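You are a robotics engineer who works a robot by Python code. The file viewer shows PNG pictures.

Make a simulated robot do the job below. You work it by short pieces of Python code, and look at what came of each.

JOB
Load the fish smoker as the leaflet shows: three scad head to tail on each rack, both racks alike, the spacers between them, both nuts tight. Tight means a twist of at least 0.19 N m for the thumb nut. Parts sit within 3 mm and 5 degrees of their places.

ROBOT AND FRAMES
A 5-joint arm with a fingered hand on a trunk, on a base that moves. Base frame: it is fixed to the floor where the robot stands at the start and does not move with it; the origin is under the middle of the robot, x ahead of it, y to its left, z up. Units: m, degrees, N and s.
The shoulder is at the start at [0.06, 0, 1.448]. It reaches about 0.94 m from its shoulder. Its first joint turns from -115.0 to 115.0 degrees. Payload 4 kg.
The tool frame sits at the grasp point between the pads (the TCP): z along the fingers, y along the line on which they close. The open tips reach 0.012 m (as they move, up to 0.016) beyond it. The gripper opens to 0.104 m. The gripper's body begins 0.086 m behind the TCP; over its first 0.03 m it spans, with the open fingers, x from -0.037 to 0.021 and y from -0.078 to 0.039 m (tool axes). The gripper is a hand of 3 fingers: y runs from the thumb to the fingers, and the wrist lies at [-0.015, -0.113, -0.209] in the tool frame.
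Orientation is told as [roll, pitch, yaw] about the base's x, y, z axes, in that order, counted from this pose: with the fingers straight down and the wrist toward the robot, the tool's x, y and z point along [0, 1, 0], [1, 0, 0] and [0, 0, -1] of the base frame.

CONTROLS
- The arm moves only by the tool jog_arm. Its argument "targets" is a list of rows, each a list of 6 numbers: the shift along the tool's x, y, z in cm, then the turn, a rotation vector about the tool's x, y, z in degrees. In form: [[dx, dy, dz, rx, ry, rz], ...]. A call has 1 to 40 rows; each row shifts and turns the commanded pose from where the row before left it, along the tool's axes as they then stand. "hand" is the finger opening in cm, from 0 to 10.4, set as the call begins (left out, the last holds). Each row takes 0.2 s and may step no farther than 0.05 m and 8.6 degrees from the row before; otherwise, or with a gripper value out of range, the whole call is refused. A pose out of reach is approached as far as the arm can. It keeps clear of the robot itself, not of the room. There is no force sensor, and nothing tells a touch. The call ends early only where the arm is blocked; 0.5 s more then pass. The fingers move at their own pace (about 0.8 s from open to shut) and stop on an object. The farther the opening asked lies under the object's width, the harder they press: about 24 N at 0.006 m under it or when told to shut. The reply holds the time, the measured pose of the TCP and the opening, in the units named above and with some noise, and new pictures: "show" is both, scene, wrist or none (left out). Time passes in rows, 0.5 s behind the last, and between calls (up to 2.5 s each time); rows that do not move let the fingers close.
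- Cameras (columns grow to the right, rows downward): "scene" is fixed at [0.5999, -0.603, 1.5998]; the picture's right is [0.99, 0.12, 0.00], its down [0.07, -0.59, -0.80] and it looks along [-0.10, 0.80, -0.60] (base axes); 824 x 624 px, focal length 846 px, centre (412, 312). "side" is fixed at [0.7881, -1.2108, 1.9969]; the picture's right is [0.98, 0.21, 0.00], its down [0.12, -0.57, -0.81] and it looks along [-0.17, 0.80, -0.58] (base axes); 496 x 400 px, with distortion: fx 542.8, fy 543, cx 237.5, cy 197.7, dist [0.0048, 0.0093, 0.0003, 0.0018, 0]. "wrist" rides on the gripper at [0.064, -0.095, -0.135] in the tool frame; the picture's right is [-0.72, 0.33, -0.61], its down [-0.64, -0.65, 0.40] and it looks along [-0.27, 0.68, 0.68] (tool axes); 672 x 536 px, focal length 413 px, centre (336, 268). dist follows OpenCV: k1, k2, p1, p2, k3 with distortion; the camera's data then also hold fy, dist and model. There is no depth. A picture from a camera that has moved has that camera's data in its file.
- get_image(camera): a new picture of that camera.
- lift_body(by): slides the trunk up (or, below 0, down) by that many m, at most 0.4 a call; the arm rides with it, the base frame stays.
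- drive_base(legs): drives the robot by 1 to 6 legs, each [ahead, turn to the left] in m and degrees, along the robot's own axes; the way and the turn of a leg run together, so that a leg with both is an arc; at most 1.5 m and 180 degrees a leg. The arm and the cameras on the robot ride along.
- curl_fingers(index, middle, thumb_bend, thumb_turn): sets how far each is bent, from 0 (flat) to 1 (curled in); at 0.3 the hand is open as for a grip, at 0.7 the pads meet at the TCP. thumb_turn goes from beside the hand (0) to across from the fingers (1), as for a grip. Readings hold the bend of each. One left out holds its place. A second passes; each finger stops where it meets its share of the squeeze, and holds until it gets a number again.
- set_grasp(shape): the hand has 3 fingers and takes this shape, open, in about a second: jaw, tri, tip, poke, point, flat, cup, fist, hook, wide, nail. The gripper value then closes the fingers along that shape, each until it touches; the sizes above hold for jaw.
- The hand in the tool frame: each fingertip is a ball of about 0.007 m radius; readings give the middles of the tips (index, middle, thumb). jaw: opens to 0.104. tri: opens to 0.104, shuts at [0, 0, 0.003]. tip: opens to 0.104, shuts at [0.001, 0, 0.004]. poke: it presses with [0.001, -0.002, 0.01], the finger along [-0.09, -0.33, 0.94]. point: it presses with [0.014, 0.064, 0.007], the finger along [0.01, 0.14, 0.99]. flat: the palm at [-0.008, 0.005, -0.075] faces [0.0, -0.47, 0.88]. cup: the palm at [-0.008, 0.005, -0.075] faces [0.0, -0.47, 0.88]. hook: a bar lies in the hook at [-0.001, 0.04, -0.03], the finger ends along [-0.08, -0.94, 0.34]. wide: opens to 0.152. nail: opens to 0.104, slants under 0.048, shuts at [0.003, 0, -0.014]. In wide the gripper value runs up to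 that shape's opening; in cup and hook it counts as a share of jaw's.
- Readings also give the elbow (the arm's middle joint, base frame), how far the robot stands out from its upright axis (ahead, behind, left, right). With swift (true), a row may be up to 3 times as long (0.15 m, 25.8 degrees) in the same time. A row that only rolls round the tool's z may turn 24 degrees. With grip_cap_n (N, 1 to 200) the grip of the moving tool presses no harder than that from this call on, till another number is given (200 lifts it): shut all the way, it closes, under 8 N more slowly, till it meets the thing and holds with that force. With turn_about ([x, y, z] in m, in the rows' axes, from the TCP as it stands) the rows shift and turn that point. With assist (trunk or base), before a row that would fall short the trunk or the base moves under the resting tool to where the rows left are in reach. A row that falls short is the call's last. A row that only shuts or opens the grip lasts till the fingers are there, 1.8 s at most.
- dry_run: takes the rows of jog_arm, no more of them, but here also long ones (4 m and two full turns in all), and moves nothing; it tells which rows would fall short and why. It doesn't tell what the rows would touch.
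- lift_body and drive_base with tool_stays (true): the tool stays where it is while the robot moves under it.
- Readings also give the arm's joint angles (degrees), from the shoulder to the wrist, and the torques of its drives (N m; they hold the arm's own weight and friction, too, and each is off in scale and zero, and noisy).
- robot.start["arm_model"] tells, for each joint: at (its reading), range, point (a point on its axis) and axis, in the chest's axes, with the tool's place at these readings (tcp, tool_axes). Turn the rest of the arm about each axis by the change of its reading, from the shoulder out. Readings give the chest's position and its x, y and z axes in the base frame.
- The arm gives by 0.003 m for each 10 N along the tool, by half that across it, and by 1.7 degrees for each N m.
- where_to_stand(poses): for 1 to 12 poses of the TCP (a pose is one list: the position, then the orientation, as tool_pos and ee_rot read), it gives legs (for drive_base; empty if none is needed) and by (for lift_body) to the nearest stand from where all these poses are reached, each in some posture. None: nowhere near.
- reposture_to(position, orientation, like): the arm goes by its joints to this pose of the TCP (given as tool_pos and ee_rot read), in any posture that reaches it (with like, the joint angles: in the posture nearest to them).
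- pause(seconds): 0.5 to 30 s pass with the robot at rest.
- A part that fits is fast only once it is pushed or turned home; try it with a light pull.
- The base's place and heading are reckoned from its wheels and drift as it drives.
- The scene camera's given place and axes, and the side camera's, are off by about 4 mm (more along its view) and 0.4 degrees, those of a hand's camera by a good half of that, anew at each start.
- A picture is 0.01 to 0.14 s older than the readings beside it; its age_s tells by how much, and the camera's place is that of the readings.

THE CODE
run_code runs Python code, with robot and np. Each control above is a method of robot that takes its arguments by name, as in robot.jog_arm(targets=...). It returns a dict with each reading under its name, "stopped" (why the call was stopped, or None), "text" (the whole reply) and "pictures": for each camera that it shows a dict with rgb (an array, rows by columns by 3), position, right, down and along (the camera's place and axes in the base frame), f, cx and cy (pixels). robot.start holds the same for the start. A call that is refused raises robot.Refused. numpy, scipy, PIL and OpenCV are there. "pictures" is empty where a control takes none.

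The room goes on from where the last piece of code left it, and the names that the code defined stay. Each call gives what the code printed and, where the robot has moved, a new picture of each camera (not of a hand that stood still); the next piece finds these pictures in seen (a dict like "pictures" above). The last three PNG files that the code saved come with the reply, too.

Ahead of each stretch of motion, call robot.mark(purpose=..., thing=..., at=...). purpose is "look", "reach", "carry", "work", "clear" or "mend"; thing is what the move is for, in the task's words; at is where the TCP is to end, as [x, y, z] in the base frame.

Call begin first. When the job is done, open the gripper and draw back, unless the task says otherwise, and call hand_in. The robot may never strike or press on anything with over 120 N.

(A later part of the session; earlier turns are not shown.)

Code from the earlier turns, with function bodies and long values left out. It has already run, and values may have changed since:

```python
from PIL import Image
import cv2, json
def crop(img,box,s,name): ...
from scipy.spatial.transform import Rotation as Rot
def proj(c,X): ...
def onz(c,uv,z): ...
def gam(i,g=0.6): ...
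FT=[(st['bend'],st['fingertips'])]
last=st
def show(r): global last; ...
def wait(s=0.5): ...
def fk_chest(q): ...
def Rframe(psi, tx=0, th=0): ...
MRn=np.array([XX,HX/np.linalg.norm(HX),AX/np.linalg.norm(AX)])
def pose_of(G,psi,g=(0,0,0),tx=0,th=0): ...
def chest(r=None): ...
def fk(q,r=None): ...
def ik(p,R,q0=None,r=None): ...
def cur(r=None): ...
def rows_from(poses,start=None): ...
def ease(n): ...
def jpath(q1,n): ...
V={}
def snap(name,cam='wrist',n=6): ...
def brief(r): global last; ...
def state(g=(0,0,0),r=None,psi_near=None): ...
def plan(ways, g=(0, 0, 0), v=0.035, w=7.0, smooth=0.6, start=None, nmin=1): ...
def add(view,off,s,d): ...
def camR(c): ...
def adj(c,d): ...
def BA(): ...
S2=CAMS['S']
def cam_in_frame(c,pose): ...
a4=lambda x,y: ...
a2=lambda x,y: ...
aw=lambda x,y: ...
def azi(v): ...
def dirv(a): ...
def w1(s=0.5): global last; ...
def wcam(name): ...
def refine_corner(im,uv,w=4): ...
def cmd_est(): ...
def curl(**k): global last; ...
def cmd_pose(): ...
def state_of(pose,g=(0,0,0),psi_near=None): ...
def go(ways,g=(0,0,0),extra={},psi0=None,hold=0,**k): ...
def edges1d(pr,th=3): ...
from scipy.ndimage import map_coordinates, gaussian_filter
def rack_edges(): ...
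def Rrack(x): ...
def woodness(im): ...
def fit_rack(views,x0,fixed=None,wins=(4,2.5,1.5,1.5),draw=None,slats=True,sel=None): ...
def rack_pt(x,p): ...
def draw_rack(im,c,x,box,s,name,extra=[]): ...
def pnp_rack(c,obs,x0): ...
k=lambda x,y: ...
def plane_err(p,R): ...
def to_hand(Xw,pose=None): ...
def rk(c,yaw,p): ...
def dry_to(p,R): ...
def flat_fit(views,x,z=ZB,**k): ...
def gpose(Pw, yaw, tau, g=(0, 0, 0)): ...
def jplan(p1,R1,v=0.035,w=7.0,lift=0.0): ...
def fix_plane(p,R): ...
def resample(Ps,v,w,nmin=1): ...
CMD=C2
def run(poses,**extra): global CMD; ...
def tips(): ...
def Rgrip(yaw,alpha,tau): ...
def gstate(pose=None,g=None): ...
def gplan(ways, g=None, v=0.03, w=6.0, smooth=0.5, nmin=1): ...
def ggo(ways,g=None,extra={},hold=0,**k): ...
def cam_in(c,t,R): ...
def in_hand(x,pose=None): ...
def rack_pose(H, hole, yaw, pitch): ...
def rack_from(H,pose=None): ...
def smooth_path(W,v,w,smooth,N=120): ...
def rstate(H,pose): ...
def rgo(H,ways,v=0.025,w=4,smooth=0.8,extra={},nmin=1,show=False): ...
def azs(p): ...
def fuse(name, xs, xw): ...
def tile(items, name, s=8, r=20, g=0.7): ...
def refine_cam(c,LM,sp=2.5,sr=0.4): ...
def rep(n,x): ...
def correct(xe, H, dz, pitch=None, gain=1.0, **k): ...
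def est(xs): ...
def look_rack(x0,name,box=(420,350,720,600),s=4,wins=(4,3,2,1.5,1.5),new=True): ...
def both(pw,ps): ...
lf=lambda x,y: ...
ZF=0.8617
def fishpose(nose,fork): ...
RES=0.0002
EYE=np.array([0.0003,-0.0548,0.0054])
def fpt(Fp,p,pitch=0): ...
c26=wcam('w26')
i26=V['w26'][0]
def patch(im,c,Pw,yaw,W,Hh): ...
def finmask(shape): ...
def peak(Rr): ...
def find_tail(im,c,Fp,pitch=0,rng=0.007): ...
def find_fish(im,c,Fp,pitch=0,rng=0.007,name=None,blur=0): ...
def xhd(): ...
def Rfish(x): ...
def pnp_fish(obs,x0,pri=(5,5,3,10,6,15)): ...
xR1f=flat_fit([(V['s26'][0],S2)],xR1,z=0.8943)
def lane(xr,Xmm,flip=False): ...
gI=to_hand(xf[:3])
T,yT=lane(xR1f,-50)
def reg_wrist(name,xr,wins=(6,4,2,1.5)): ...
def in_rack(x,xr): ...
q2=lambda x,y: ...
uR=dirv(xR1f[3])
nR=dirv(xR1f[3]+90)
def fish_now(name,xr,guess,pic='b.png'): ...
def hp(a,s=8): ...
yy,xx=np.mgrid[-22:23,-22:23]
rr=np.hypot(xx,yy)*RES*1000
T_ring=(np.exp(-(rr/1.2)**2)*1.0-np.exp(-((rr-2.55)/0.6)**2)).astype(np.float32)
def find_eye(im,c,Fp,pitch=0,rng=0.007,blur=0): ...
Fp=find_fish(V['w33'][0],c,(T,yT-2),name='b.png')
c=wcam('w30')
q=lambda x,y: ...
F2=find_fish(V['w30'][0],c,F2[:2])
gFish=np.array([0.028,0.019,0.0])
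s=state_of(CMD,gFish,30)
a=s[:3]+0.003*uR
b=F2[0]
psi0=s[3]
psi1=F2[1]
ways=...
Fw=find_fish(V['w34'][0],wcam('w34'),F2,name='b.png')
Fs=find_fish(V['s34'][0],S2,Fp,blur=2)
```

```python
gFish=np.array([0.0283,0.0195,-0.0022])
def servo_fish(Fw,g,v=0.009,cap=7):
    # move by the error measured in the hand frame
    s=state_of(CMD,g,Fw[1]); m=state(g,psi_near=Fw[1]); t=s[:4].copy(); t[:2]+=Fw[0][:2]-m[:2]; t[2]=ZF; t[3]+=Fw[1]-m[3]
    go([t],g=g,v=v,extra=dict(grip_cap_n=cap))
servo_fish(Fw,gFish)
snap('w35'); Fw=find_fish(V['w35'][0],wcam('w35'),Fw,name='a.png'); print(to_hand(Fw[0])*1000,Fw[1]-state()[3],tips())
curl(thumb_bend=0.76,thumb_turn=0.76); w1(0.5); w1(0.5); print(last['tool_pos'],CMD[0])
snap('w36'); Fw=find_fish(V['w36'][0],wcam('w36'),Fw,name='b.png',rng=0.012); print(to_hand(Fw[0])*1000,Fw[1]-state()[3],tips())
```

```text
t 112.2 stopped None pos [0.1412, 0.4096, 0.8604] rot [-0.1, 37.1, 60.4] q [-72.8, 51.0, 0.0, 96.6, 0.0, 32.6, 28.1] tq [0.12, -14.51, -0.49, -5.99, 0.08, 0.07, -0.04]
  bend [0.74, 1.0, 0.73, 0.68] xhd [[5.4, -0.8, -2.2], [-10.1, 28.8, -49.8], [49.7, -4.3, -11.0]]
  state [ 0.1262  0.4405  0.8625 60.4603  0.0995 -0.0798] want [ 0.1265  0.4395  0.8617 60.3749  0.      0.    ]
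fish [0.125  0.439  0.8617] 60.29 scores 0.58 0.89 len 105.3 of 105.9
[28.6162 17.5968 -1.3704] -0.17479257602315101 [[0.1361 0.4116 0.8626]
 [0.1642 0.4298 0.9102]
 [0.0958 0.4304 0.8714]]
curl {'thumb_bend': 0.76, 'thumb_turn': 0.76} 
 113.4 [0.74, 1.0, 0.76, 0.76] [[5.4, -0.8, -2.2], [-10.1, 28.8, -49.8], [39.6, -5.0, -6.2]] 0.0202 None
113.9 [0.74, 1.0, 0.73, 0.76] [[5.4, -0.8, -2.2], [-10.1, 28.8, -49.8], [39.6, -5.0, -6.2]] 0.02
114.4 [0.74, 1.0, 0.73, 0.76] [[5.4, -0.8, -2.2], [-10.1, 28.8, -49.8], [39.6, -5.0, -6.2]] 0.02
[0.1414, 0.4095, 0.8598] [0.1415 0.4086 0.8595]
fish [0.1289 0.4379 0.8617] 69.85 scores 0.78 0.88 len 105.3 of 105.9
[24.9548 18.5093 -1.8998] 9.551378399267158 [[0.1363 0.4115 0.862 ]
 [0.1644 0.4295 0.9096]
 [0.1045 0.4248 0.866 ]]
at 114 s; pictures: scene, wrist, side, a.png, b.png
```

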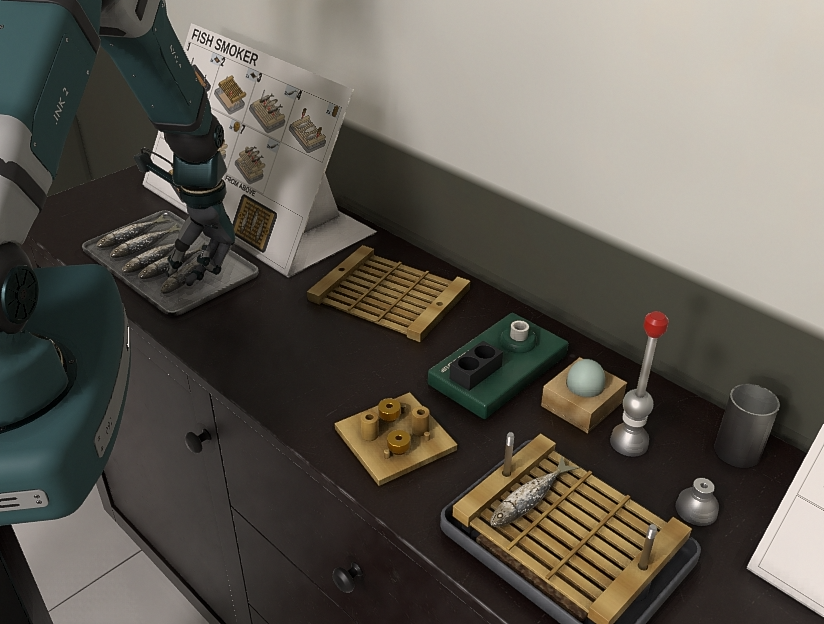

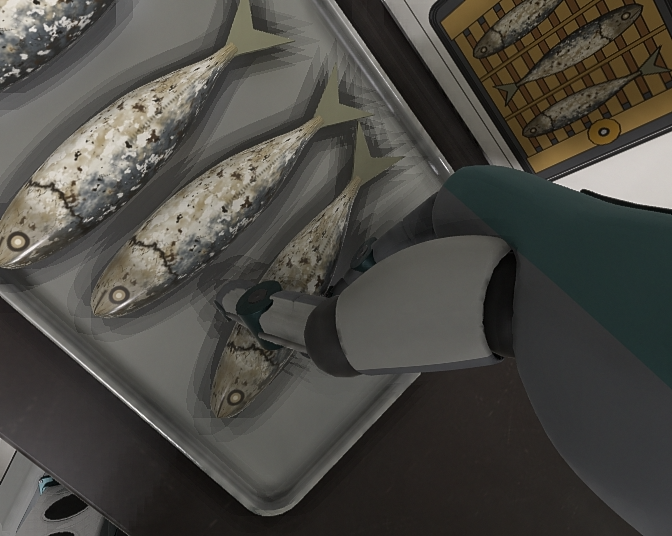

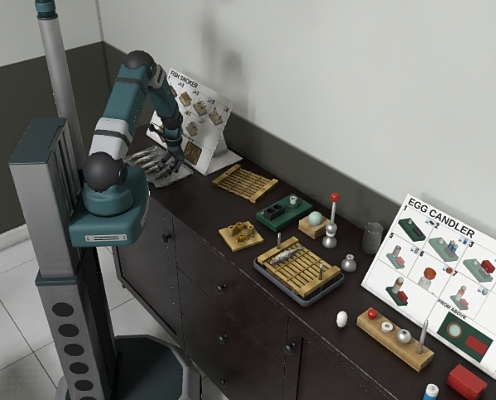

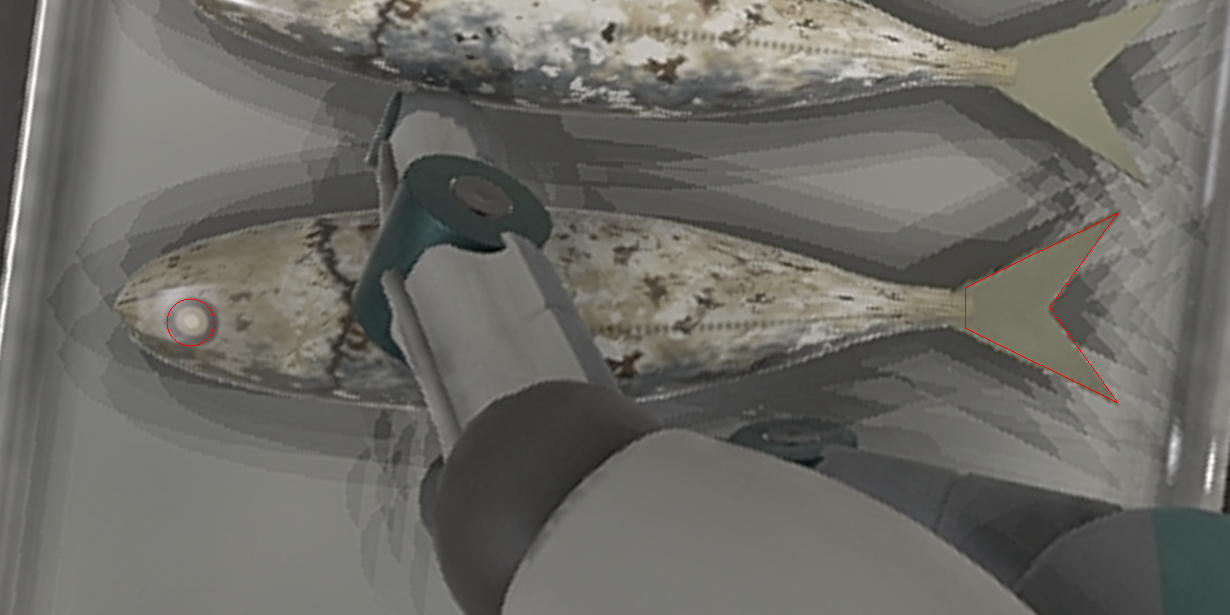

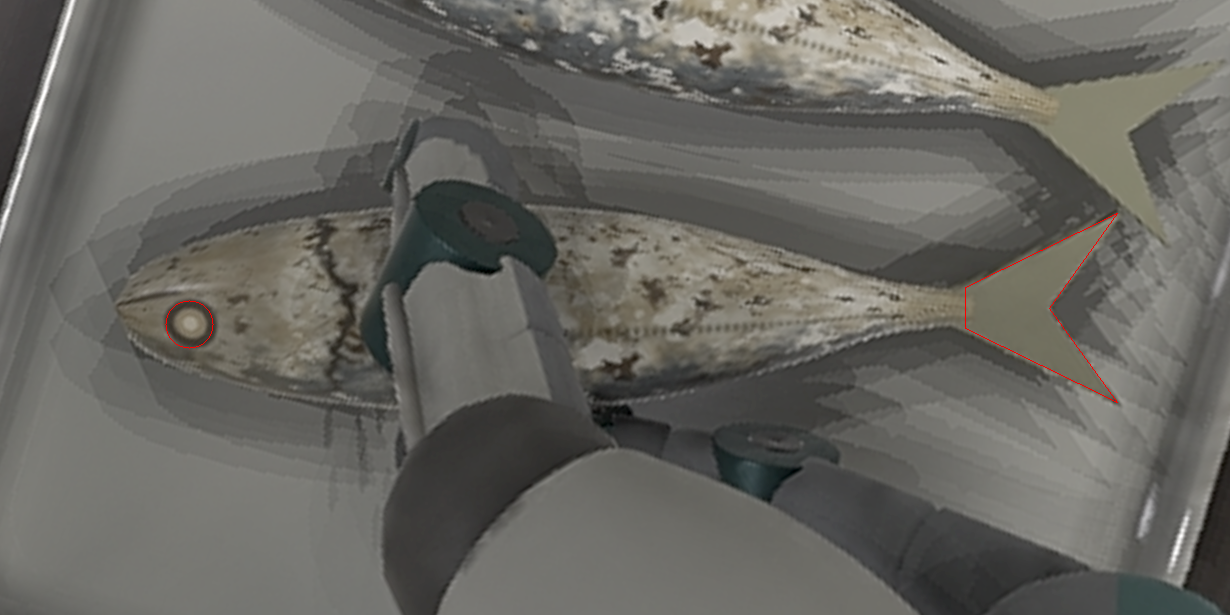

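```python
def lean_pose(G,psi,g,lam):
    p,R=pose_of(G,psi,g)
    for i in range(3):
        w=p+R@np.array([-0.0151,-0.1135,-0.2092]); Q=Rot.from_rotvec(dirv(azs(w)+90)*np.radians(lam)).as_matrix()
        F=Q@Rframe(psi); p,R=np.asarray(G)-F@np.asarray(g),F@MRn
    return p,R
def lstate(pose,g,psi_near):
    p,R=pose; F=R@MRn.T; G=p+F@np.asarray(g); up=-F[:,2]; w=p+R@np.array([-0.0151,-0.1135,-0.2092]); lam=np.degrees(np.arcsin(up@dirv(azs(w))))
    F0=Rot.from_rotvec(-dirv(azs(w)+90)*np.radians(lam)).as_matrix()@F; psi=azi(F0[:,1]); psi+=360*round((psi_near-psi)/360); return np.r_[G,psi,lam]
def lgo(ways,g,psi0,v=0.03,w=7.2,smooth=0.5,extra={},nmin=1):
    D=smooth_path([lstate(CMD,g,psi0)]+[list(a)+[0]*(5-len(a)) for a in ways],v,w,smooth,N=200)
    poses=resample([lean_pose(a[:3],a[3],g,a[4]) for a in D],v,w,nmin)
    while len(poses)>40:
        n=len(poses)//2; run(poses[:n],**extra); poses=poses[n:]
    r=run(poses,**extra); print('  lstate',lstate(cur(),g,D[-1][3]).round(4),'want',D[-1].round(4)); return r
gI=to_hand(Fw[0]); dpsi=Fw[1]-state()[3]
T,yT=lane(xR1f,0,True); yT-=360
a=Fw[0]; psi0=state()[3]; psi1=yT-dpsi; print(psi0,psi1)
robot.mark(purpose='carry',thing='scad',at=list(pose_of(T,psi1,gI)[0]))
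lgo([[a[0],a[1]-0.002,0.878,psi0]],gI,psi0,v=0.006)
snap('w37'); Fh=find_fish(V['w37'][0],wcam('w37'),(cur()[0]+Rframe(psi0)@gI,Fw[1]),name='b.png'); print(to_hand(Fh[0])*1000,Fh[1]-state()[3])
```

```text
60.300000000000004 -136.93104076951508
t 115.3 stopped None pos [0.1396, 0.4082, 0.8756] rot [0.0, 37.0, 60.3] q [-72.9, 48.8, 0.0, 97.6, 0.0, 33.7, 28.3] tq [0.11, -14.06, -0.56, -6.51, 0.03, 0.03, -0.03]
  bend [0.74, 1.0, 0.73, 0.77] xhd [[5.3, 0.4, -1.3], [-10.1, 28.8, -49.8], [38.1, -4.3, -5.5]]
  lstate [ 0.1271  0.4366  0.8775 60.3    -0.0005] want [ 0.1289  0.4359  0.878  60.3     0.    ]
fish [0.1271 0.438  0.8775] 71.06 scores 0.74 0.87 len 101.9 of 105.9
[25.6006 19.7522 -1.8996] 10.758946430128312
at 115 s; pictures: scene, wrist, side, b.png
```

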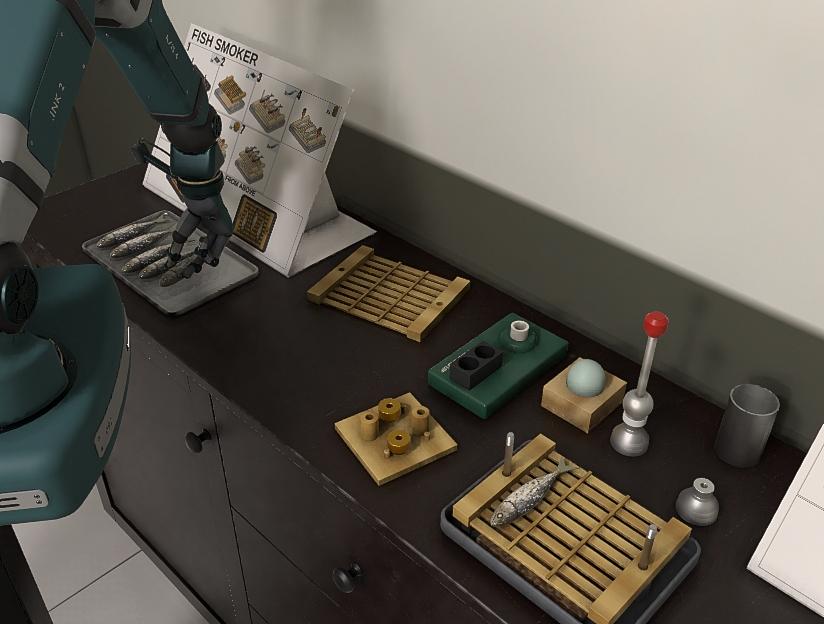

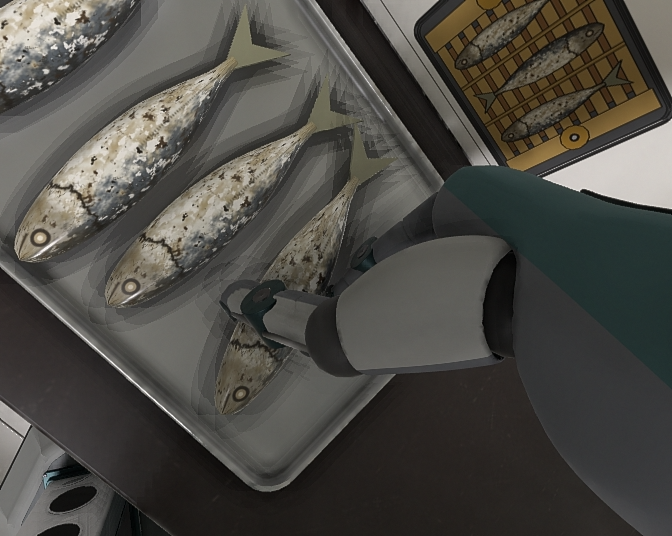

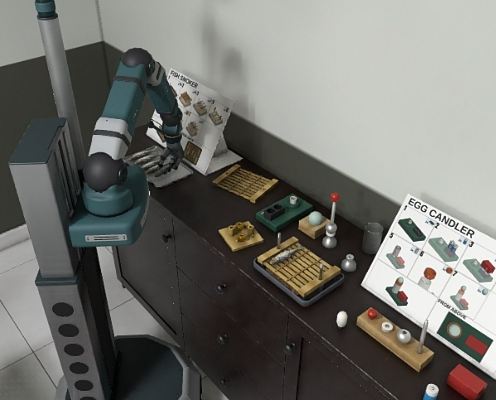

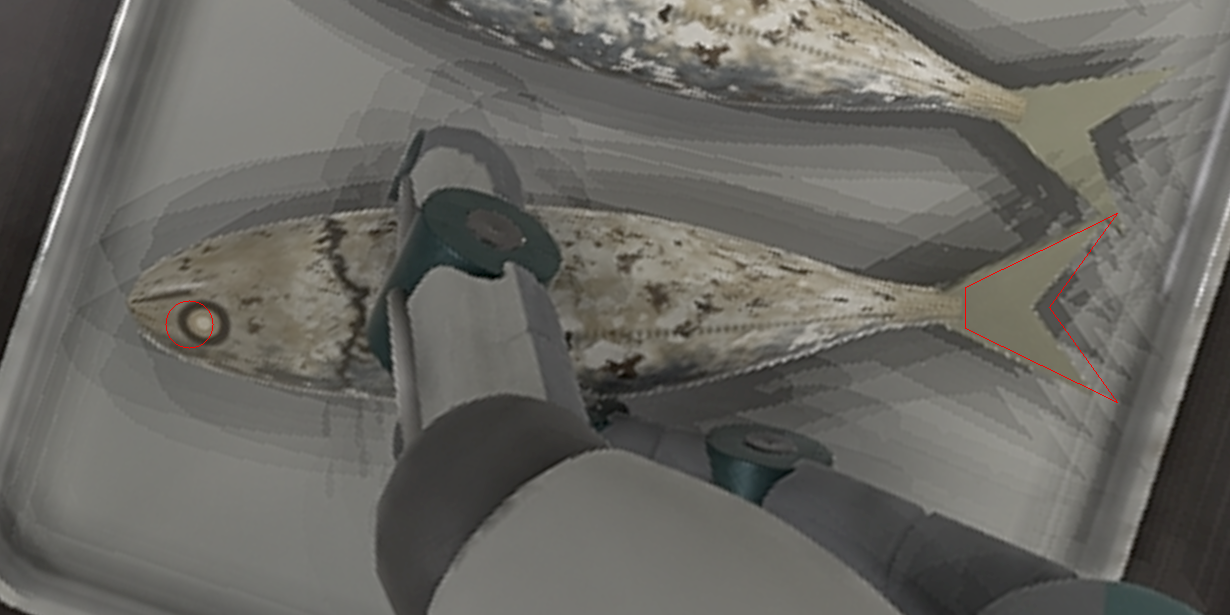

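```python
snap('s37','scene'); crop(gam(V['s37'][0]),(140,215,260,315),9,'a.png')
c=wcam('w37'); e,_=find_eye(V['w37'][0],c,Fh); t,_=find_tail(V['w37'][0],c,Fh)
for z in np.arange(0,0.014,0.002):
    E=onz(c,proj(c,e),e[2]-z); Tt=onz(c,proj(c,t),t[2]-z); print(round(z,3),(proj(S2,E)-[140,215])*9,(proj(S2,Tt)-[140,215])*9)
```

```text
0.0 [229.1879 554.4674] [605.7054 286.1227]
0.002 [231.3481 566.9696] [611.8918 294.4997]
0.004 [233.5063 579.4599] [618.0641 302.8578]
0.006 [235.6625 591.9385] [624.2224 311.1969]
0.008 [237.8167 604.4053] [630.3667 319.517 ]
0.01 [239.9688 616.8604] [636.4971 327.8183]
0.012 [242.1189 629.3037] [642.6136 336.1009]
at 115 s; pictures: a.png
```

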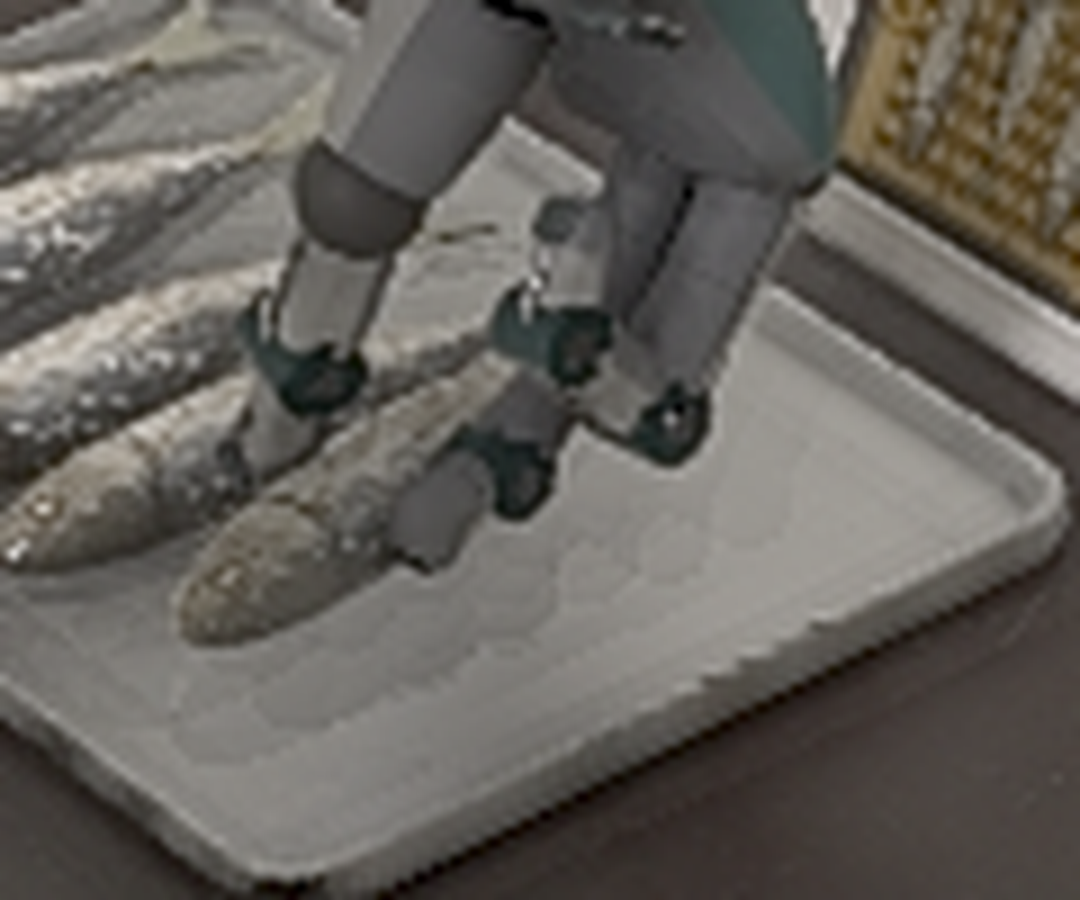

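```python
w1(1.5); snap('w38'); Fh=find_fish(V['w38'][0],wcam('w38'),(cur()[0]+Rframe(psi0)@gI,Fw[1])); print(to_hand(Fh[0])*1000,Fh[1]-state()[3])
```

```text
116.8 [0.74, 1.0, 0.73, 0.77] [[5.3, 0.4, -1.3], [-10.1, 28.8, -49.8], [38.1, -4.3, -5.5]] 0.0184
fish [0.1271 0.4382 0.8774] 71.04 scores 0.74 0.88 len 101.9 of 105.9
[25.6727 19.7419 -1.9354] 10.681478602678574
at 117 s; pictures: scene, wrist, side
```

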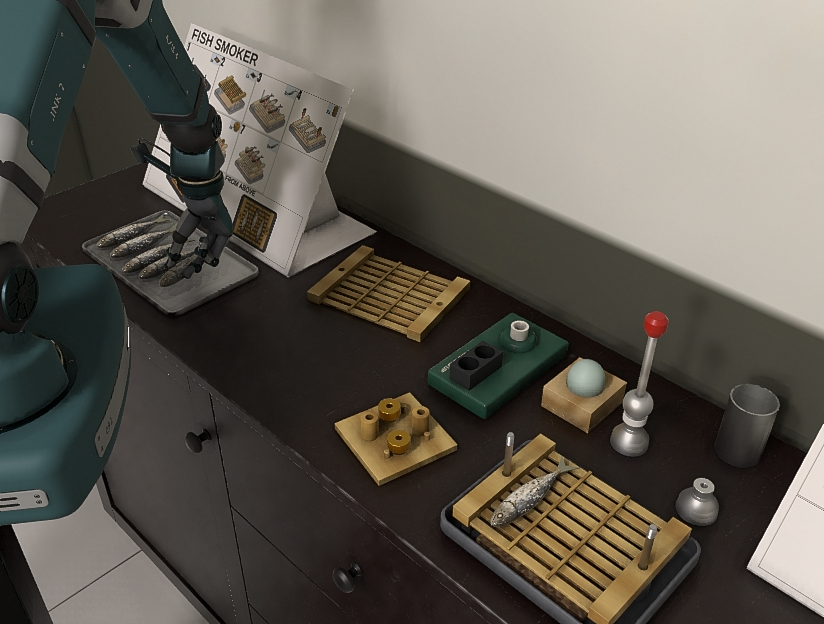

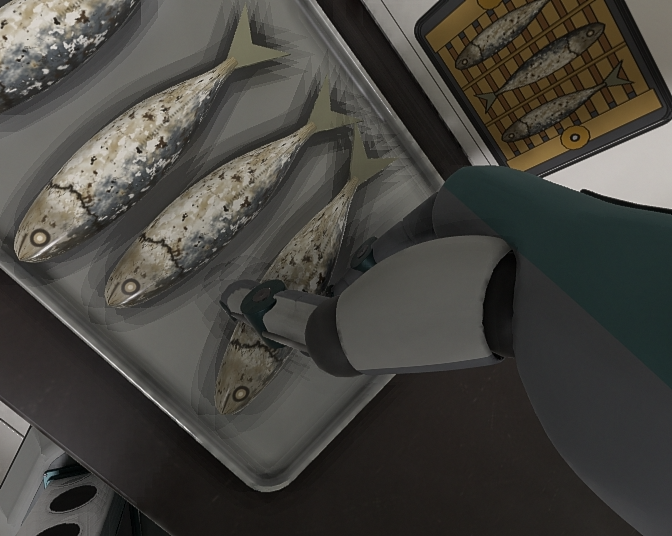

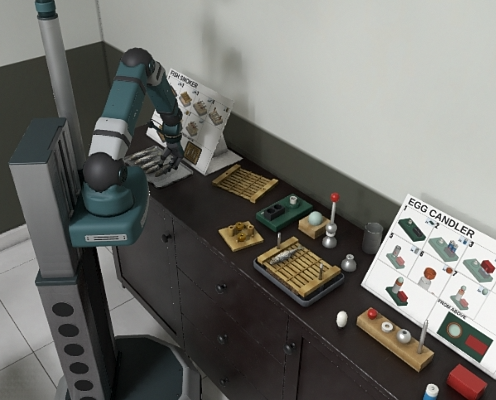

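```python
curl(thumb_bend=0.76,thumb_turn=0.79)
snap('w39'); gI=gI+[0,0,0.004]; Fh=find_fish(V['w39'][0],wcam('w39'),(cur()[0]+Rframe(psi0)@gI,Fw[1])); print(to_hand(Fh[0])*1000,Fh[1]-state()[3])
```

```text
curl {'thumb_bend': 0.76, 'thumb_turn': 0.79} 
 118.0 [0.74, 1.0, 0.78, 0.81] [[5.1, 0.8, -2.7], [-10.1, 28.8, -49.8], [31.5, 3.5, -1.8]] 0.012 None
fish [0.1255 0.439  0.8734] 63.83 scores 0.22 0.89 len 103.6 of 105.9
[27.508 19.675  2.062] 3.46762791211021
at 118 s; pictures: scene, wrist, side
```

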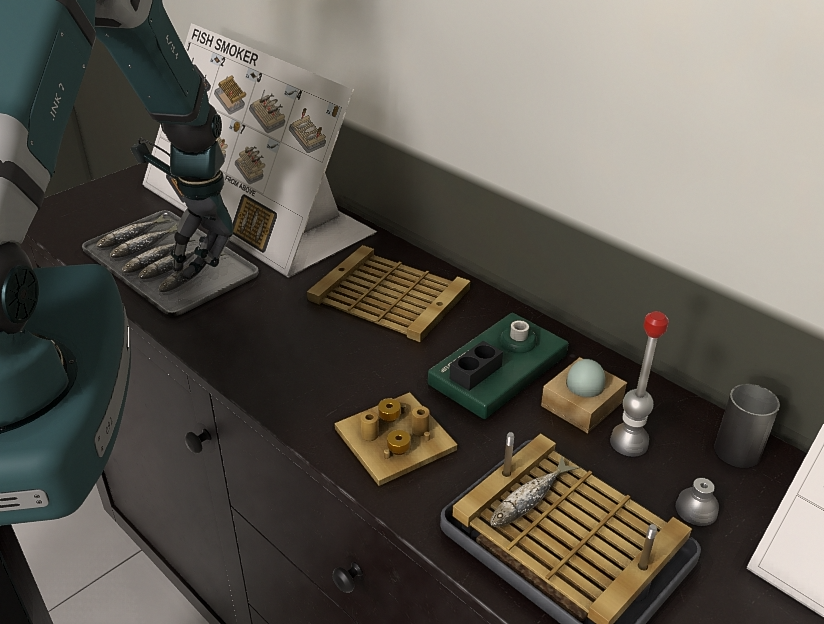

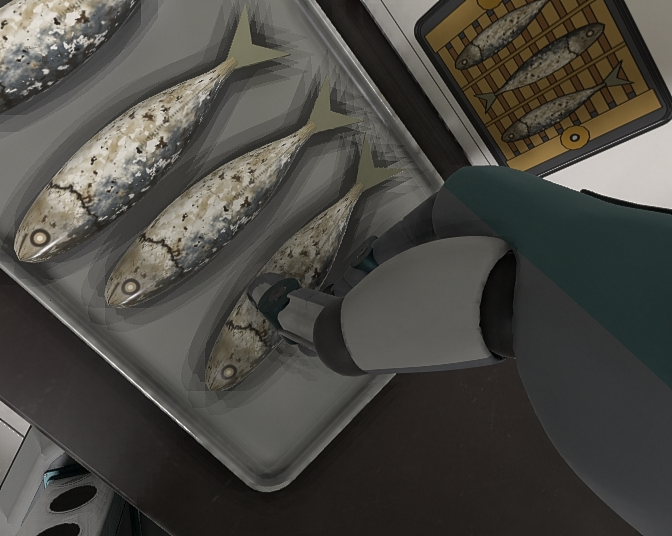

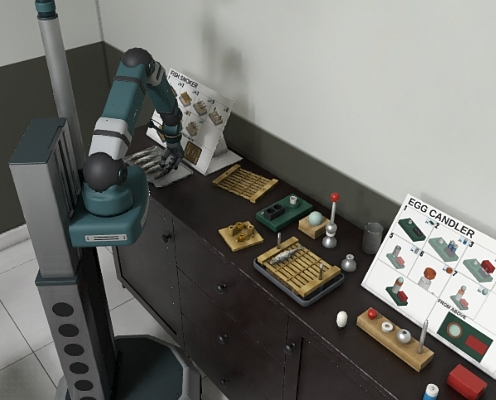

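```python
import inspect
im,c=snap('m0'); ims,cs=snap('m0s','scene')
print(cur()[0],state((0,0,0),psi_near=60).round(4), (xhd()*1000).round(1))
Image.fromarray(np.uint8(gam(im,.8))).resize((1344,1072),Image.LANCZOS).save('a.png')
Fp=find_fish(im,c,(np.array([0.126,0.439,ZF]),65),name='b.png',rng=0.012)
print('in hand',(to_hand(Fp[0])*1000).round(1))
print(gFish,gI,Fw,T,yT,psi0)
Image.fromarray(np.uint8(ims)).resize((1236,936),Image.LANCZOS).save('c.png')
```

```text
[0.1397 0.4083 0.8755] [ 0.1397  0.4083  0.8755 60.3602 -0.0005 -0.0799] [[  5.1   0.8  -2.7]
 [-10.1  28.8 -49.8]
 [ 31.5   3.5  -1.8]]
fish [0.1263 0.4406 0.8617] 64.18 scores 0.79 0.89 len 105.8 of 105.9
in hand [27.7 21.4 13.8]
[ 0.0283  0.0195 -0.0022] [0.025  0.0185 0.0021] (array([0.1289, 0.4379, 0.8617]), np.float64(69.85137839926716)) [ 0.6991 -0.0025  0.8918] -127.37966237024793 60.300000000000004
at 118 s; pictures: a.png, b.png, c.png
```

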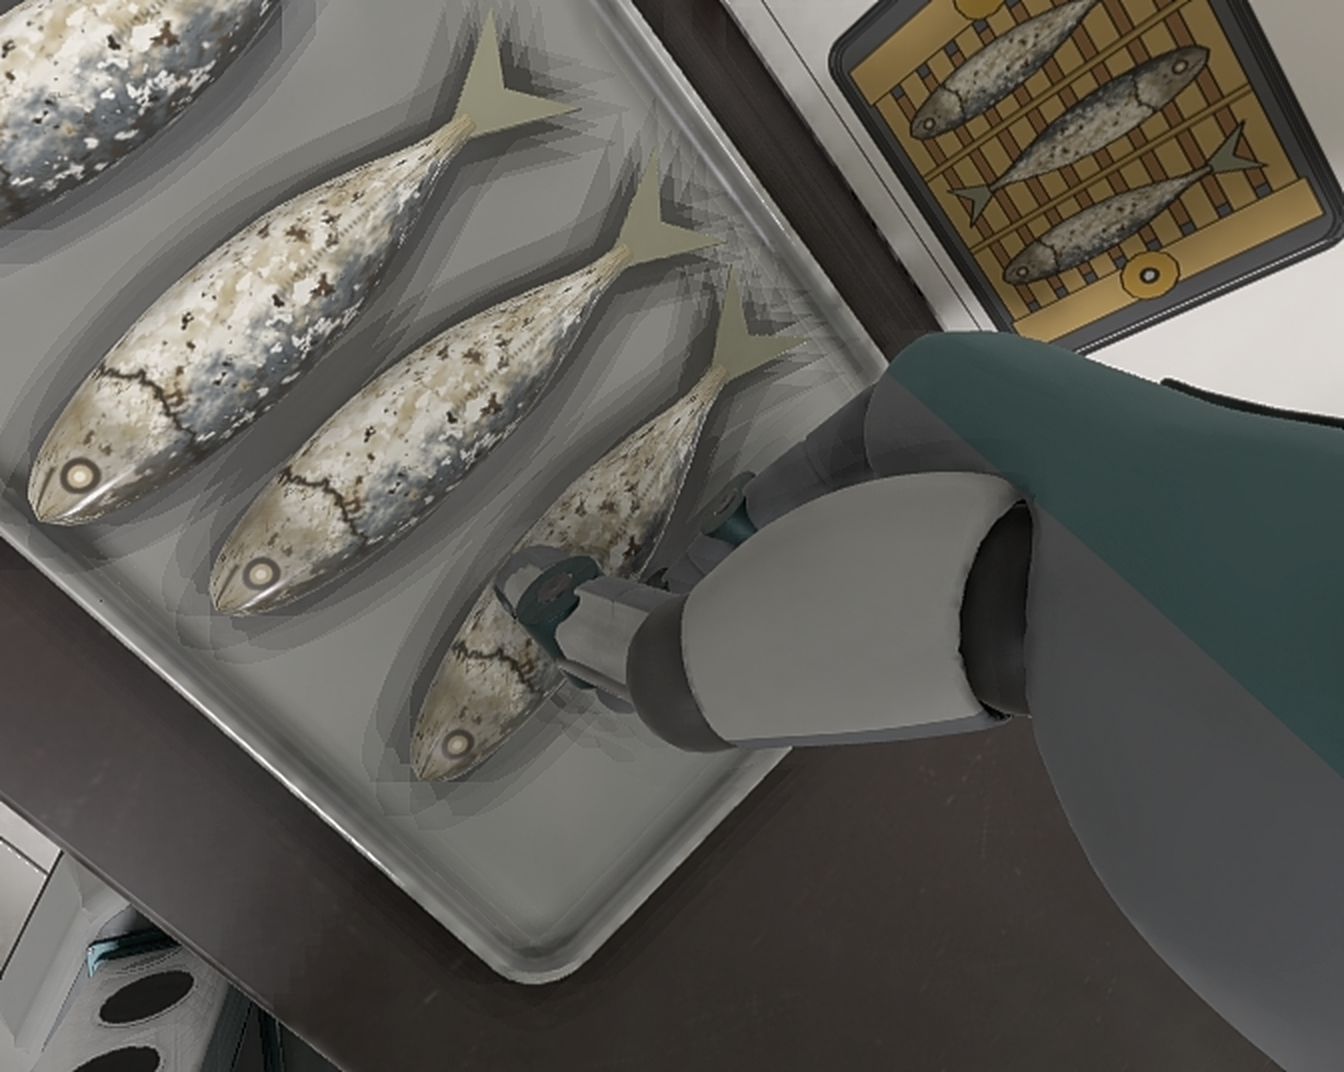

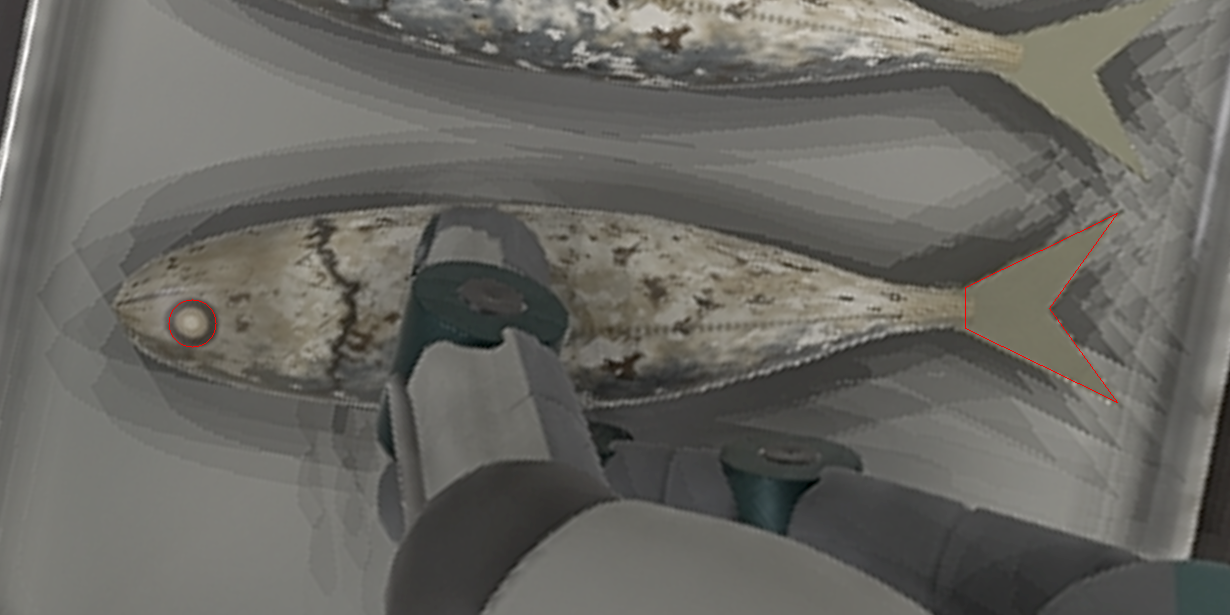

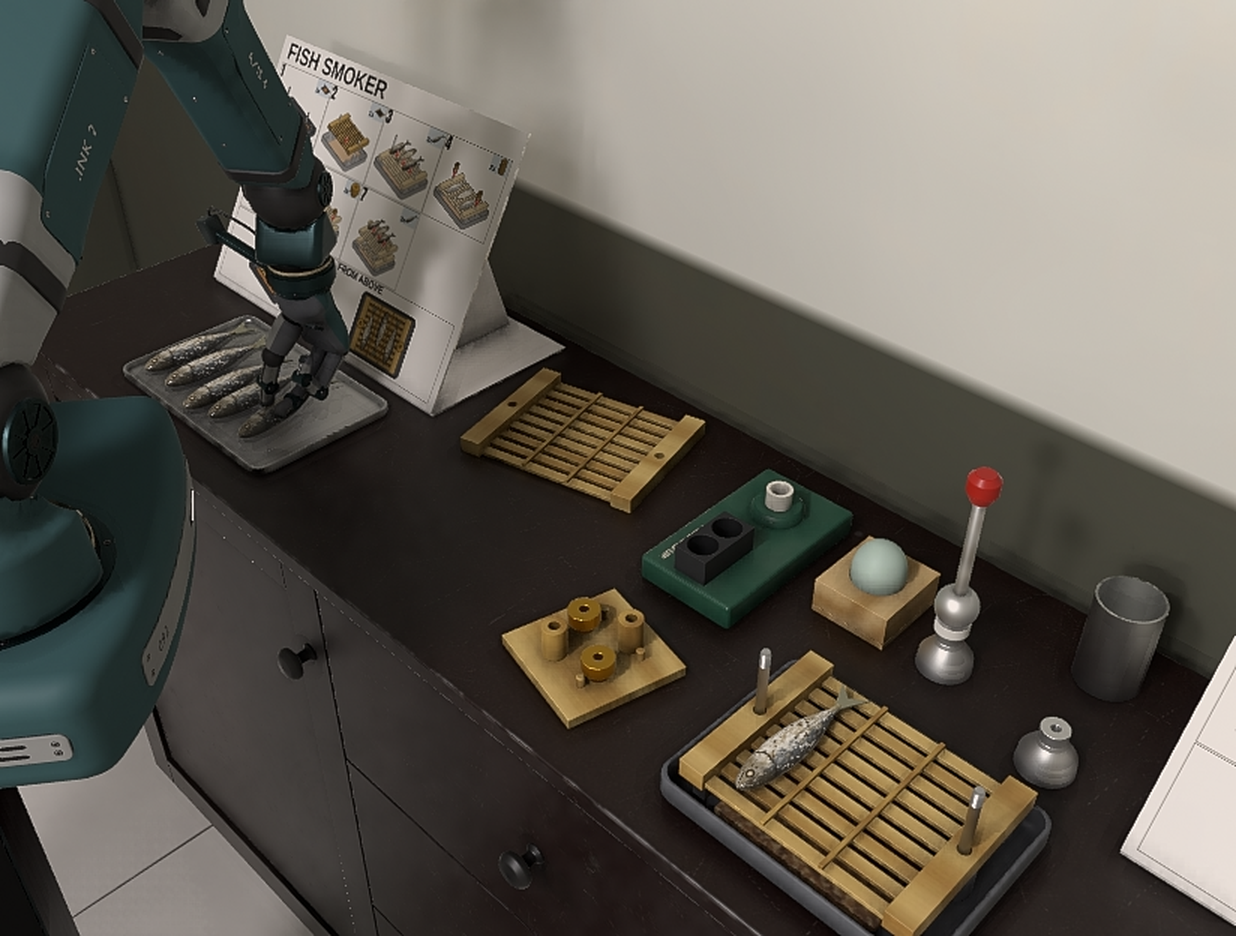

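```python
print(list(V.keys()))
for k,v in V.items():
    try: print(k, v[3]['time_s'], v[3].get('bend'), (1000*np.array(v[3]['fingertips'])@MRn.T).round(0).tolist(), v[2][0].round(4))
    except Exception as e: print(k,e)
print()
for b,f in FT: print(b,(1000*np.array(f)@MRn.T).round(1).tolist())
```

```text
29.0, -50.0], [38.0, -4.0, -6.0]] [0.1396 0.4082 0.8756]
w38 116.8 [0.74, 1.0, 0.73, 0.77] [[5.0, 0.0, -1.0], [-10.0, 29.0, -50.0], [38.0, -4.0, -6.0]] [0.1397 0.4083 0.8755]
w39 118.0 [0.74, 1.0, 0.78, 0.81] [[5.0, 1.0, -3.0], [-10.0, 29.0, -50.0], [32.0, 3.0, -2.0]] [0.1397 0.4083 0.8755]
m0 118.0 [0.74, 1.0, 0.78, 0.81] [[5.0, 1.0, -3.0], [-10.0, 29.0, -50.0], [32.0, 3.0, -2.0]] [0.1397 0.4083 0.8755]
m0s 118.0 [0.74, 1.0, 0.78, 0.81] [[5.0, 1.0, -3.0], [-10.0, 29.0, -50.0], [32.0, 3.0, -2.0]] [0.1397 0.4083 0.8755]

[0.3, 0.3, 0.3, 0.97] [[5.6, 44.9, 37.3], [-11.8, 44.6, 38.7], [-0.1, -48.0, -33.9]]
[0.63, 0.72, 0.71, 0.81] [[7.0, 7.2, 11.3], [-10.8, 10.3, -0.4], [31.4, -8.7, -5.4]]
[0.7, 0.81, 0.7, 0.73] [[5.3, 2.4, 7.1], [-10.2, 5.0, -22.0], [40.2, -6.3, -7.5]]
[0.7, 0.9, 0.7, 0.66] [[5.3, 2.4, 7.1], [-10.1, 7.4, -42.2], [46.7, -3.8, -10.0]]
[0.7, 0.93, 0.7, 0.65] [[5.3, 2.4, 7.1], [-9.2, 13.4, -46.7], [48.6, -3.5, -9.9]]
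[0.7, 0.97, 0.7, 0.65] [[5.3, 2.4, 7.1], [-9.9, 20.9, -49.8], [48.6, -3.5, -9.9]]
[0.73, 1.0, 0.81, 0.71] [[5.7, 0.2, -0.9], [-10.4, 28.7, -49.9], [43.6, 11.8, -5.3]]
[0.73, 1.0, 0.83, 0.72] [[5.7, 0.2, -0.9], [-10.2, 29.2, -51.0], [43.6, 11.8, -5.3]]
[0.73, 1.0, 0.83, 0.72] [[5.7, 0.2, -0.9], [-10.2, 29.2, -51.0], [43.6, 11.8, -5.3]]
[0.73, 1.0, 0.83, 0.72] [[5.7, 0.2, -0.9], [-10.2, 29.2, -51.0], [43.6, 11.8, -5.3]]
[0.73, 1.0, 0.83, 0.72] [[5.7, 0.2, -0.9], [-10.2, 29.2, -51.0], [43.6, 11.8, -5.3]]
[0.73, 1.0, 0.83, 0.75] [[5.7, 0.2, -0.9], [-10.2, 29.2, -51.0], [41.6, 11.5, -4.3]]
[0.73, 1.0, 0.83, 0.75] [[5.7, 0.2, -0.9], [-10.2, 29.2, -51.0], [40.6, 10.5, -4.1]]
[0.73, 1.0, 0.8, 0.74] [[5.7, 0.2, -0.9], [-10.2, 29.2, -51.0], [42.9, 4.0, -5.4]]
[0.73, 1.0, 0.8, 0.74] [[5.7, 0.2, -0.9], [-10.2, 29.2, -51.0], [42.9, 4.0, -5.4]]
[0.73, 1.0, 0.78, 0.74] [[5.7, 0.2, -0.9], [-10.2, 29.2, -51.0], [43.1, 4.3, -6.3]]
[0.73, 1.0, 0.76, 0.72] [[5.7, 0.2, -0.9], [-10.2, 29.2, -51.0], [44.8, -0.1, -7.2]]
[0.73, 1.0, 0.77, 0.71] [[5.7, 0.2, -0.9], [-10.2, 29.2, -51.0], [45.7, -0.2, -6.9]]
[0.73, 1.0, 0.79, 0.7] [[5.7, 0.2, -0.9], [-10.2, 29.2, -51.0], [47.3, 0.3, -6.7]]
[0.73, 1.0, 0.77, 0.69] [[5.7, 0.2, -0.9], [-10.2, 29.2, -51.0], [48.5, 0.9, -7.2]]
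[0.73, 1.0, 0.77, 0.69] [[5.7, 0.2, -0.9], [-10.2, 29.2, -51.0], [48.5, 0.9, -7.2]]
[0.73, 1.0, 0.77, 0.69] [[5.7, 0.2, -0.9], [-10.2, 29.2, -51.0], [48.5, 0.9, -7.2]]
[0.73, 1.0, 0.77, 0.69] [[5.7, 0.2, -0.9], [-10.2, 29.2, -51.0], [48.5, 0.9, -7.2]]
[0.73, 1.0, 0.77, 0.69] [[5.7, 0.2, -0.9], [-10.2, 29.2, -51.0], [48.5, 0.9, -7.2]]
[0.73, 1.0, 0.73, 0.73] [[6.0, -0.1, 0.3], [-10.2, 29.2, -51.0], [44.4, 3.6, -6.8]]
[0.73, 1.0, 0.73, 0.82] [[4.9, -0.7, -0.5], [-10.2, 29.2, -51.0], [37.4, 1.6, -5.7]]
[0.73, 1.0, 0.78, 0.84] [[4.4, 0.5, 1.1], [-10.2, 29.2, -51.0], [36.1, 5.0, -5.3]]
[0.73, 1.0, 0.78, 0.84] [[4.4, 0.5, 1.1], [-10.2, 29.2, -51.0], [37.1, 5.5, -5.5]]
[0.73, 1.0, 0.79, 0.84] [[4.4, 0.5, 1.1], [-10.2, 29.2, -51.0], [37.1, 5.5, -5.5]]
[0.72, 1.0, 0.8, 0.84] [[6.0, 3.0, 4.6], [-10.2, 29.2, -51.0], [33.3, 7.7, -3.8]]
[0.73, 1.0, 0.88, 0.96] [[4.4, -0.2, -0.1], [-10.2, 29.2, -51.0], [21.1, 15.3, 1.0]]
[0.73, 1.0, 0.87, 0.93] [[6.6, 0.9, 0.6], [-10.2, 29.2, -51.0], [21.1, 15.3, 1.0]]
[0.73, 1.0, 0.72, 0.83] [[6.1, -0.2, -0.4], [-10.2, 29.2, -51.0], [27.9, -5.1, -3.6]]
[0.73, 1.0, 0.71, 0.74] [[6.1, -0.2, -0.4], [-10.2, 29.2, -51.0], [39.3, -2.2, -5.3]]
[0.73, 1.0, 0.74, 0.68] [[6.1, -0.2, -0.4], [-10.2, 29.2, -51.0], [48.3, 0.8, -8.7]]
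[0.73, 1.0, 0.78, 0.68] [[6.1, -0.2, -0.4], [-10.2, 29.2, -51.0], [49.7, 1.2, -10.0]]
[0.73, 1.0, 0.78, 0.68] [[6.1, -0.2, -0.4], [-10.2, 29.2, -51.0], [49.7, 1.2, -10.0]]
[0.73, 1.0, 0.78, 0.68] [[4.8, 0.2, -0.1], [-10.2, 29.2, -51.0], [49.7, 1.2, -10.0]]
[0.74, 1.0, 0.74, 0.57] [[6.1, -0.4, -2.9], [-10.2, 29.2, -51.0], [60.2, 7.2, -14.2]]
[0.73, 1.0, 0.78, 0.45] [[6.3, -0.2, -1.1], [-10.2, 29.2, -51.0], [66.2, 12.6, -15.2]]
[0.31, 0.94, 0.32, 0.93] [[0.2, 44.2, 36.3], [-8.3, 26.1, -40.7], [6.2, -47.4, -32.7]]
[0.56, 0.93, 0.56, 1.0] [[-0.5, 18.1, 18.5], [-9.5, 25.9, -39.6], [-0.2, -23.6, -13.8]]
[0.56, 0.93, 0.56, 1.0] [[-0.5, 18.1, 18.5], [-9.5, 25.9, -39.6], [-0.2, -23.6, -13.8]]
[0.57, 0.93, 0.58, 1.0] [[-0.2, 16.5, 16.1], [-9.5, 25.9, -39.6], [1.6, -20.5, -12.3]]
[0.63, 0.95, 0.62, 1.0] [[0.4, 10.1, 12.1], [-7.9, 26.8, -42.4], [3.5, -15.9, -9.3]]
[0.65, 1.0, 0.62, 1.0] [[0.2, 7.9, 10.7], [-8.3, 33.6, -47.9], [1.9, -17.3, -9.6]]
[0.65, 1.0, 0.62, 1.0] [[0.2, 7.9, 10.7], [-8.3, 33.6, -47.9], [3.2, -16.7, -9.4]]
[0.65, 1.0, 0.63, 1.0] [[1.1, 8.2, 11.1], [-7.2, 32.7, -47.9], [3.0, -16.4, -7.5]]
[0.64, 1.0, 0.63, 1.0] [[1.2, 8.3, 11.0], [-7.8, 34.2, -47.9], [1.6, -15.7, -7.3]]
[0.64, 1.0, 0.63, 0.99] [[1.2, 8.3, 11.0], [-7.8, 34.2, -47.9], [4.2, -15.2, -7.8]]
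[0.64, 1.0, 0.63, 1.0] [[1.2, 8.3, 11.0], [-7.8, 34.2, -47.9], [4.2, -15.2, -7.8]]
[0.64, 1.0, 0.63, 1.0] [[1.2, 8.3, 11.0], [-7.8, 34.2, -47.9], [4.2, -15.2, -7.8]]
[0.64, 1.0, 0.63, 1.0] [[1.2, 8.3, 11.0], [-7.8, 34.2, -47.9], [4.2, -15.2, -7.8]]
[0.64, 1.0, 0.63, 1.0] [[1.2, 8.3, 11.0], [-7.8, 34.2, -47.9], [4.2, -15.2, -7.8]]
[0.63, 1.0, 0.63, 1.0] [[-0.7, 9.7, 12.1], [-7.8, 34.2, -47.9], [4.4, -15.2, -7.3]]
[0.63, 1.0, 0.63, 1.0] [[-0.7, 9.7, 12.1], [-7.8, 34.2, -47.9], [3.3, -16.3, -8.4]]
[0.55, 0.93, 0.56, 1.0] [[1.0, 18.6, 19.0], [-9.0, 26.0, -40.8], [0.5, -23.5, -14.5]]
[0.55, 0.93, 0.56, 1.0] [[1.0, 18.6, 19.0], [-9.0, 26.0, -40.8], [0.5, -23.5, -14.5]]
[0.59, 0.96, 0.61, 0.99] [[3.5, 14.1, 14.8], [-9.9, 28.1, -45.3], [3.6, -21.0, -10.7]]
[0.72, 1.0, 0.68, 0.98] [[6.7, 0.9, 1.6], [-10.1, 28.8, -49.8], [6.6, -10.7, -4.1]]
[0.73, 1.0, 0.7, 0.86] [[4.5, 0.8, 1.1], [-10.1, 28.8, -49.8], [25.1, -11.2, -4.9]]
[0.73, 1.0, 0.71, 0.69] [[4.5, 0.8, 1.1], [-10.1, 28.8, -49.8], [45.0, -4.3, -8.5]]
[0.73, 1.0, 0.73, 0.65] [[4.5, 0.8, 1.1], [-10.1, 28.8, -49.8], [53.1, -1.2, -10.5]]
[0.73, 1.0, 0.73, 0.65] [[4.5, 0.8, 1.1], [-10.1, 28.8, -49.8], [53.1, -1.2, -10.5]]
[0.73, 1.0, 0.74, 0.65] [[4.5, 0.8, 1.1], [-10.1, 28.8, -49.8], [53.1, -1.2, -10.5]]
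[0.73, 1.0, 0.74, 0.65] [[4.5, 0.8, 1.1], [-10.1, 28.8, -49.8], [53.1, -1.2, -10.5]]
[0.75, 1.0, 0.73, 0.69] [[5.7, -2.3, -4.2], [-10.1, 28.8, -49.8], [48.9, -3.8, -10.6]]
[0.75, 1.0, 0.74, 0.7] [[5.7, -2.3, -4.2], [-10.1, 28.8, -49.8], [48.2, -3.2, -10.0]]
[0.75, 1.0, 0.75, 0.67] [[5.7, -2.3, -4.2], [-10.1, 28.8, -49.8], [51.4, -4.8, -10.6]]
[0.75, 1.0, 0.75, 0.66] [[5.7, -2.3, -4.2], [-10.1, 28.8, -49.8], [51.9, -6.0, -11.7]]
[0.75, 1.0, 0.7, 0.82] [[6.1, -0.3, -4.9], [-10.1, 28.8, -49.8], [28.8, -26.6, -14.8]]
[0.74, 1.0, 0.7, 0.82] [[5.3, -1.7, -2.9], [-10.1, 28.8, -49.8], [30.5, -22.1, -12.2]]
[0.75, 1.0, 0.7, 0.79] [[5.1, -1.2, -5.4], [-10.1, 28.8, -49.8], [33.7, -19.5, -10.8]]
[0.75, 1.0, 0.7, 0.8] [[5.1, -0.3, -4.1], [-10.1, 28.8, -49.8], [33.1, -18.7, -10.6]]
[0.74, 1.0, 0.7, 0.8] [[5.1, -0.3, -4.1], [-10.1, 28.8, -49.8], [33.1, -18.7, -10.6]]
[0.75, 1.0, 0.7, 0.8] [[5.0, 0.4, -5.5], [-10.1, 28.8, -49.8], [32.7, -19.8, -10.6]]
[0.76, 1.0, 0.36, 0.76] [[4.7, -1.9, -7.7], [-10.1, 28.8, -49.8], [38.3, -26.0, -18.1]]
[0.75, 1.0, 0.62, 0.81] [[4.5, -1.9, -6.6], [-10.1, 28.8, -49.8], [32.2, -16.4, -12.5]]
[0.74, 1.0, 0.72, 0.69] [[5.4, -0.8, -2.2], [-10.1, 28.8, -49.8], [46.3, -3.9, -9.4]]
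[0.74, 1.0, 0.74, 0.68] [[5.4, -0.8, -2.2], [-10.1, 28.8, -49.8], [50.1, -2.9, -10.2]]
[0.74, 1.0, 0.74, 0.68] [[5.4, -0.8, -2.2], [-10.1, 28.8, -49.8], [50.1, -2.9, -10.2]]
[0.74, 1.0, 0.73, 0.68] [[5.4, -0.8, -2.2], [-10.1, 28.8, -49.8], [49.7, -4.3, -11.0]]
[0.74, 1.0, 0.76, 0.76] [[5.4, -0.8, -2.2], [-10.1, 28.8, -49.8], [39.6, -5.0, -6.2]]
[0.74, 1.0, 0.73, 0.76] [[5.4, -0.8, -2.2], [-10.1, 28.8, -49.8], [39.6, -5.0, -6.2]]
[0.74, 1.0, 0.73, 0.76] [[5.4, -0.8, -2.2], [-10.1, 28.8, -49.8], [39.6, -5.0, -6.2]]
[0.74, 1.0, 0.73, 0.77] [[5.3, 0.4, -1.3], [-10.1, 28.8, -49.8], [38.1, -4.3, -5.5]]
[0.74, 1.0, 0.73, 0.77] [[5.3, 0.4, -1.3], [-10.1, 28.8, -49.8], [38.1, -4.3, -5.5]]
[0.74, 1.0, 0.78, 0.81] [[5.1, 0.8, -2.7], [-10.1, 28.8, -49.8], [31.5, 3.5, -1.8]]
at 118 s; pictures: none, as the robot has not moved
```

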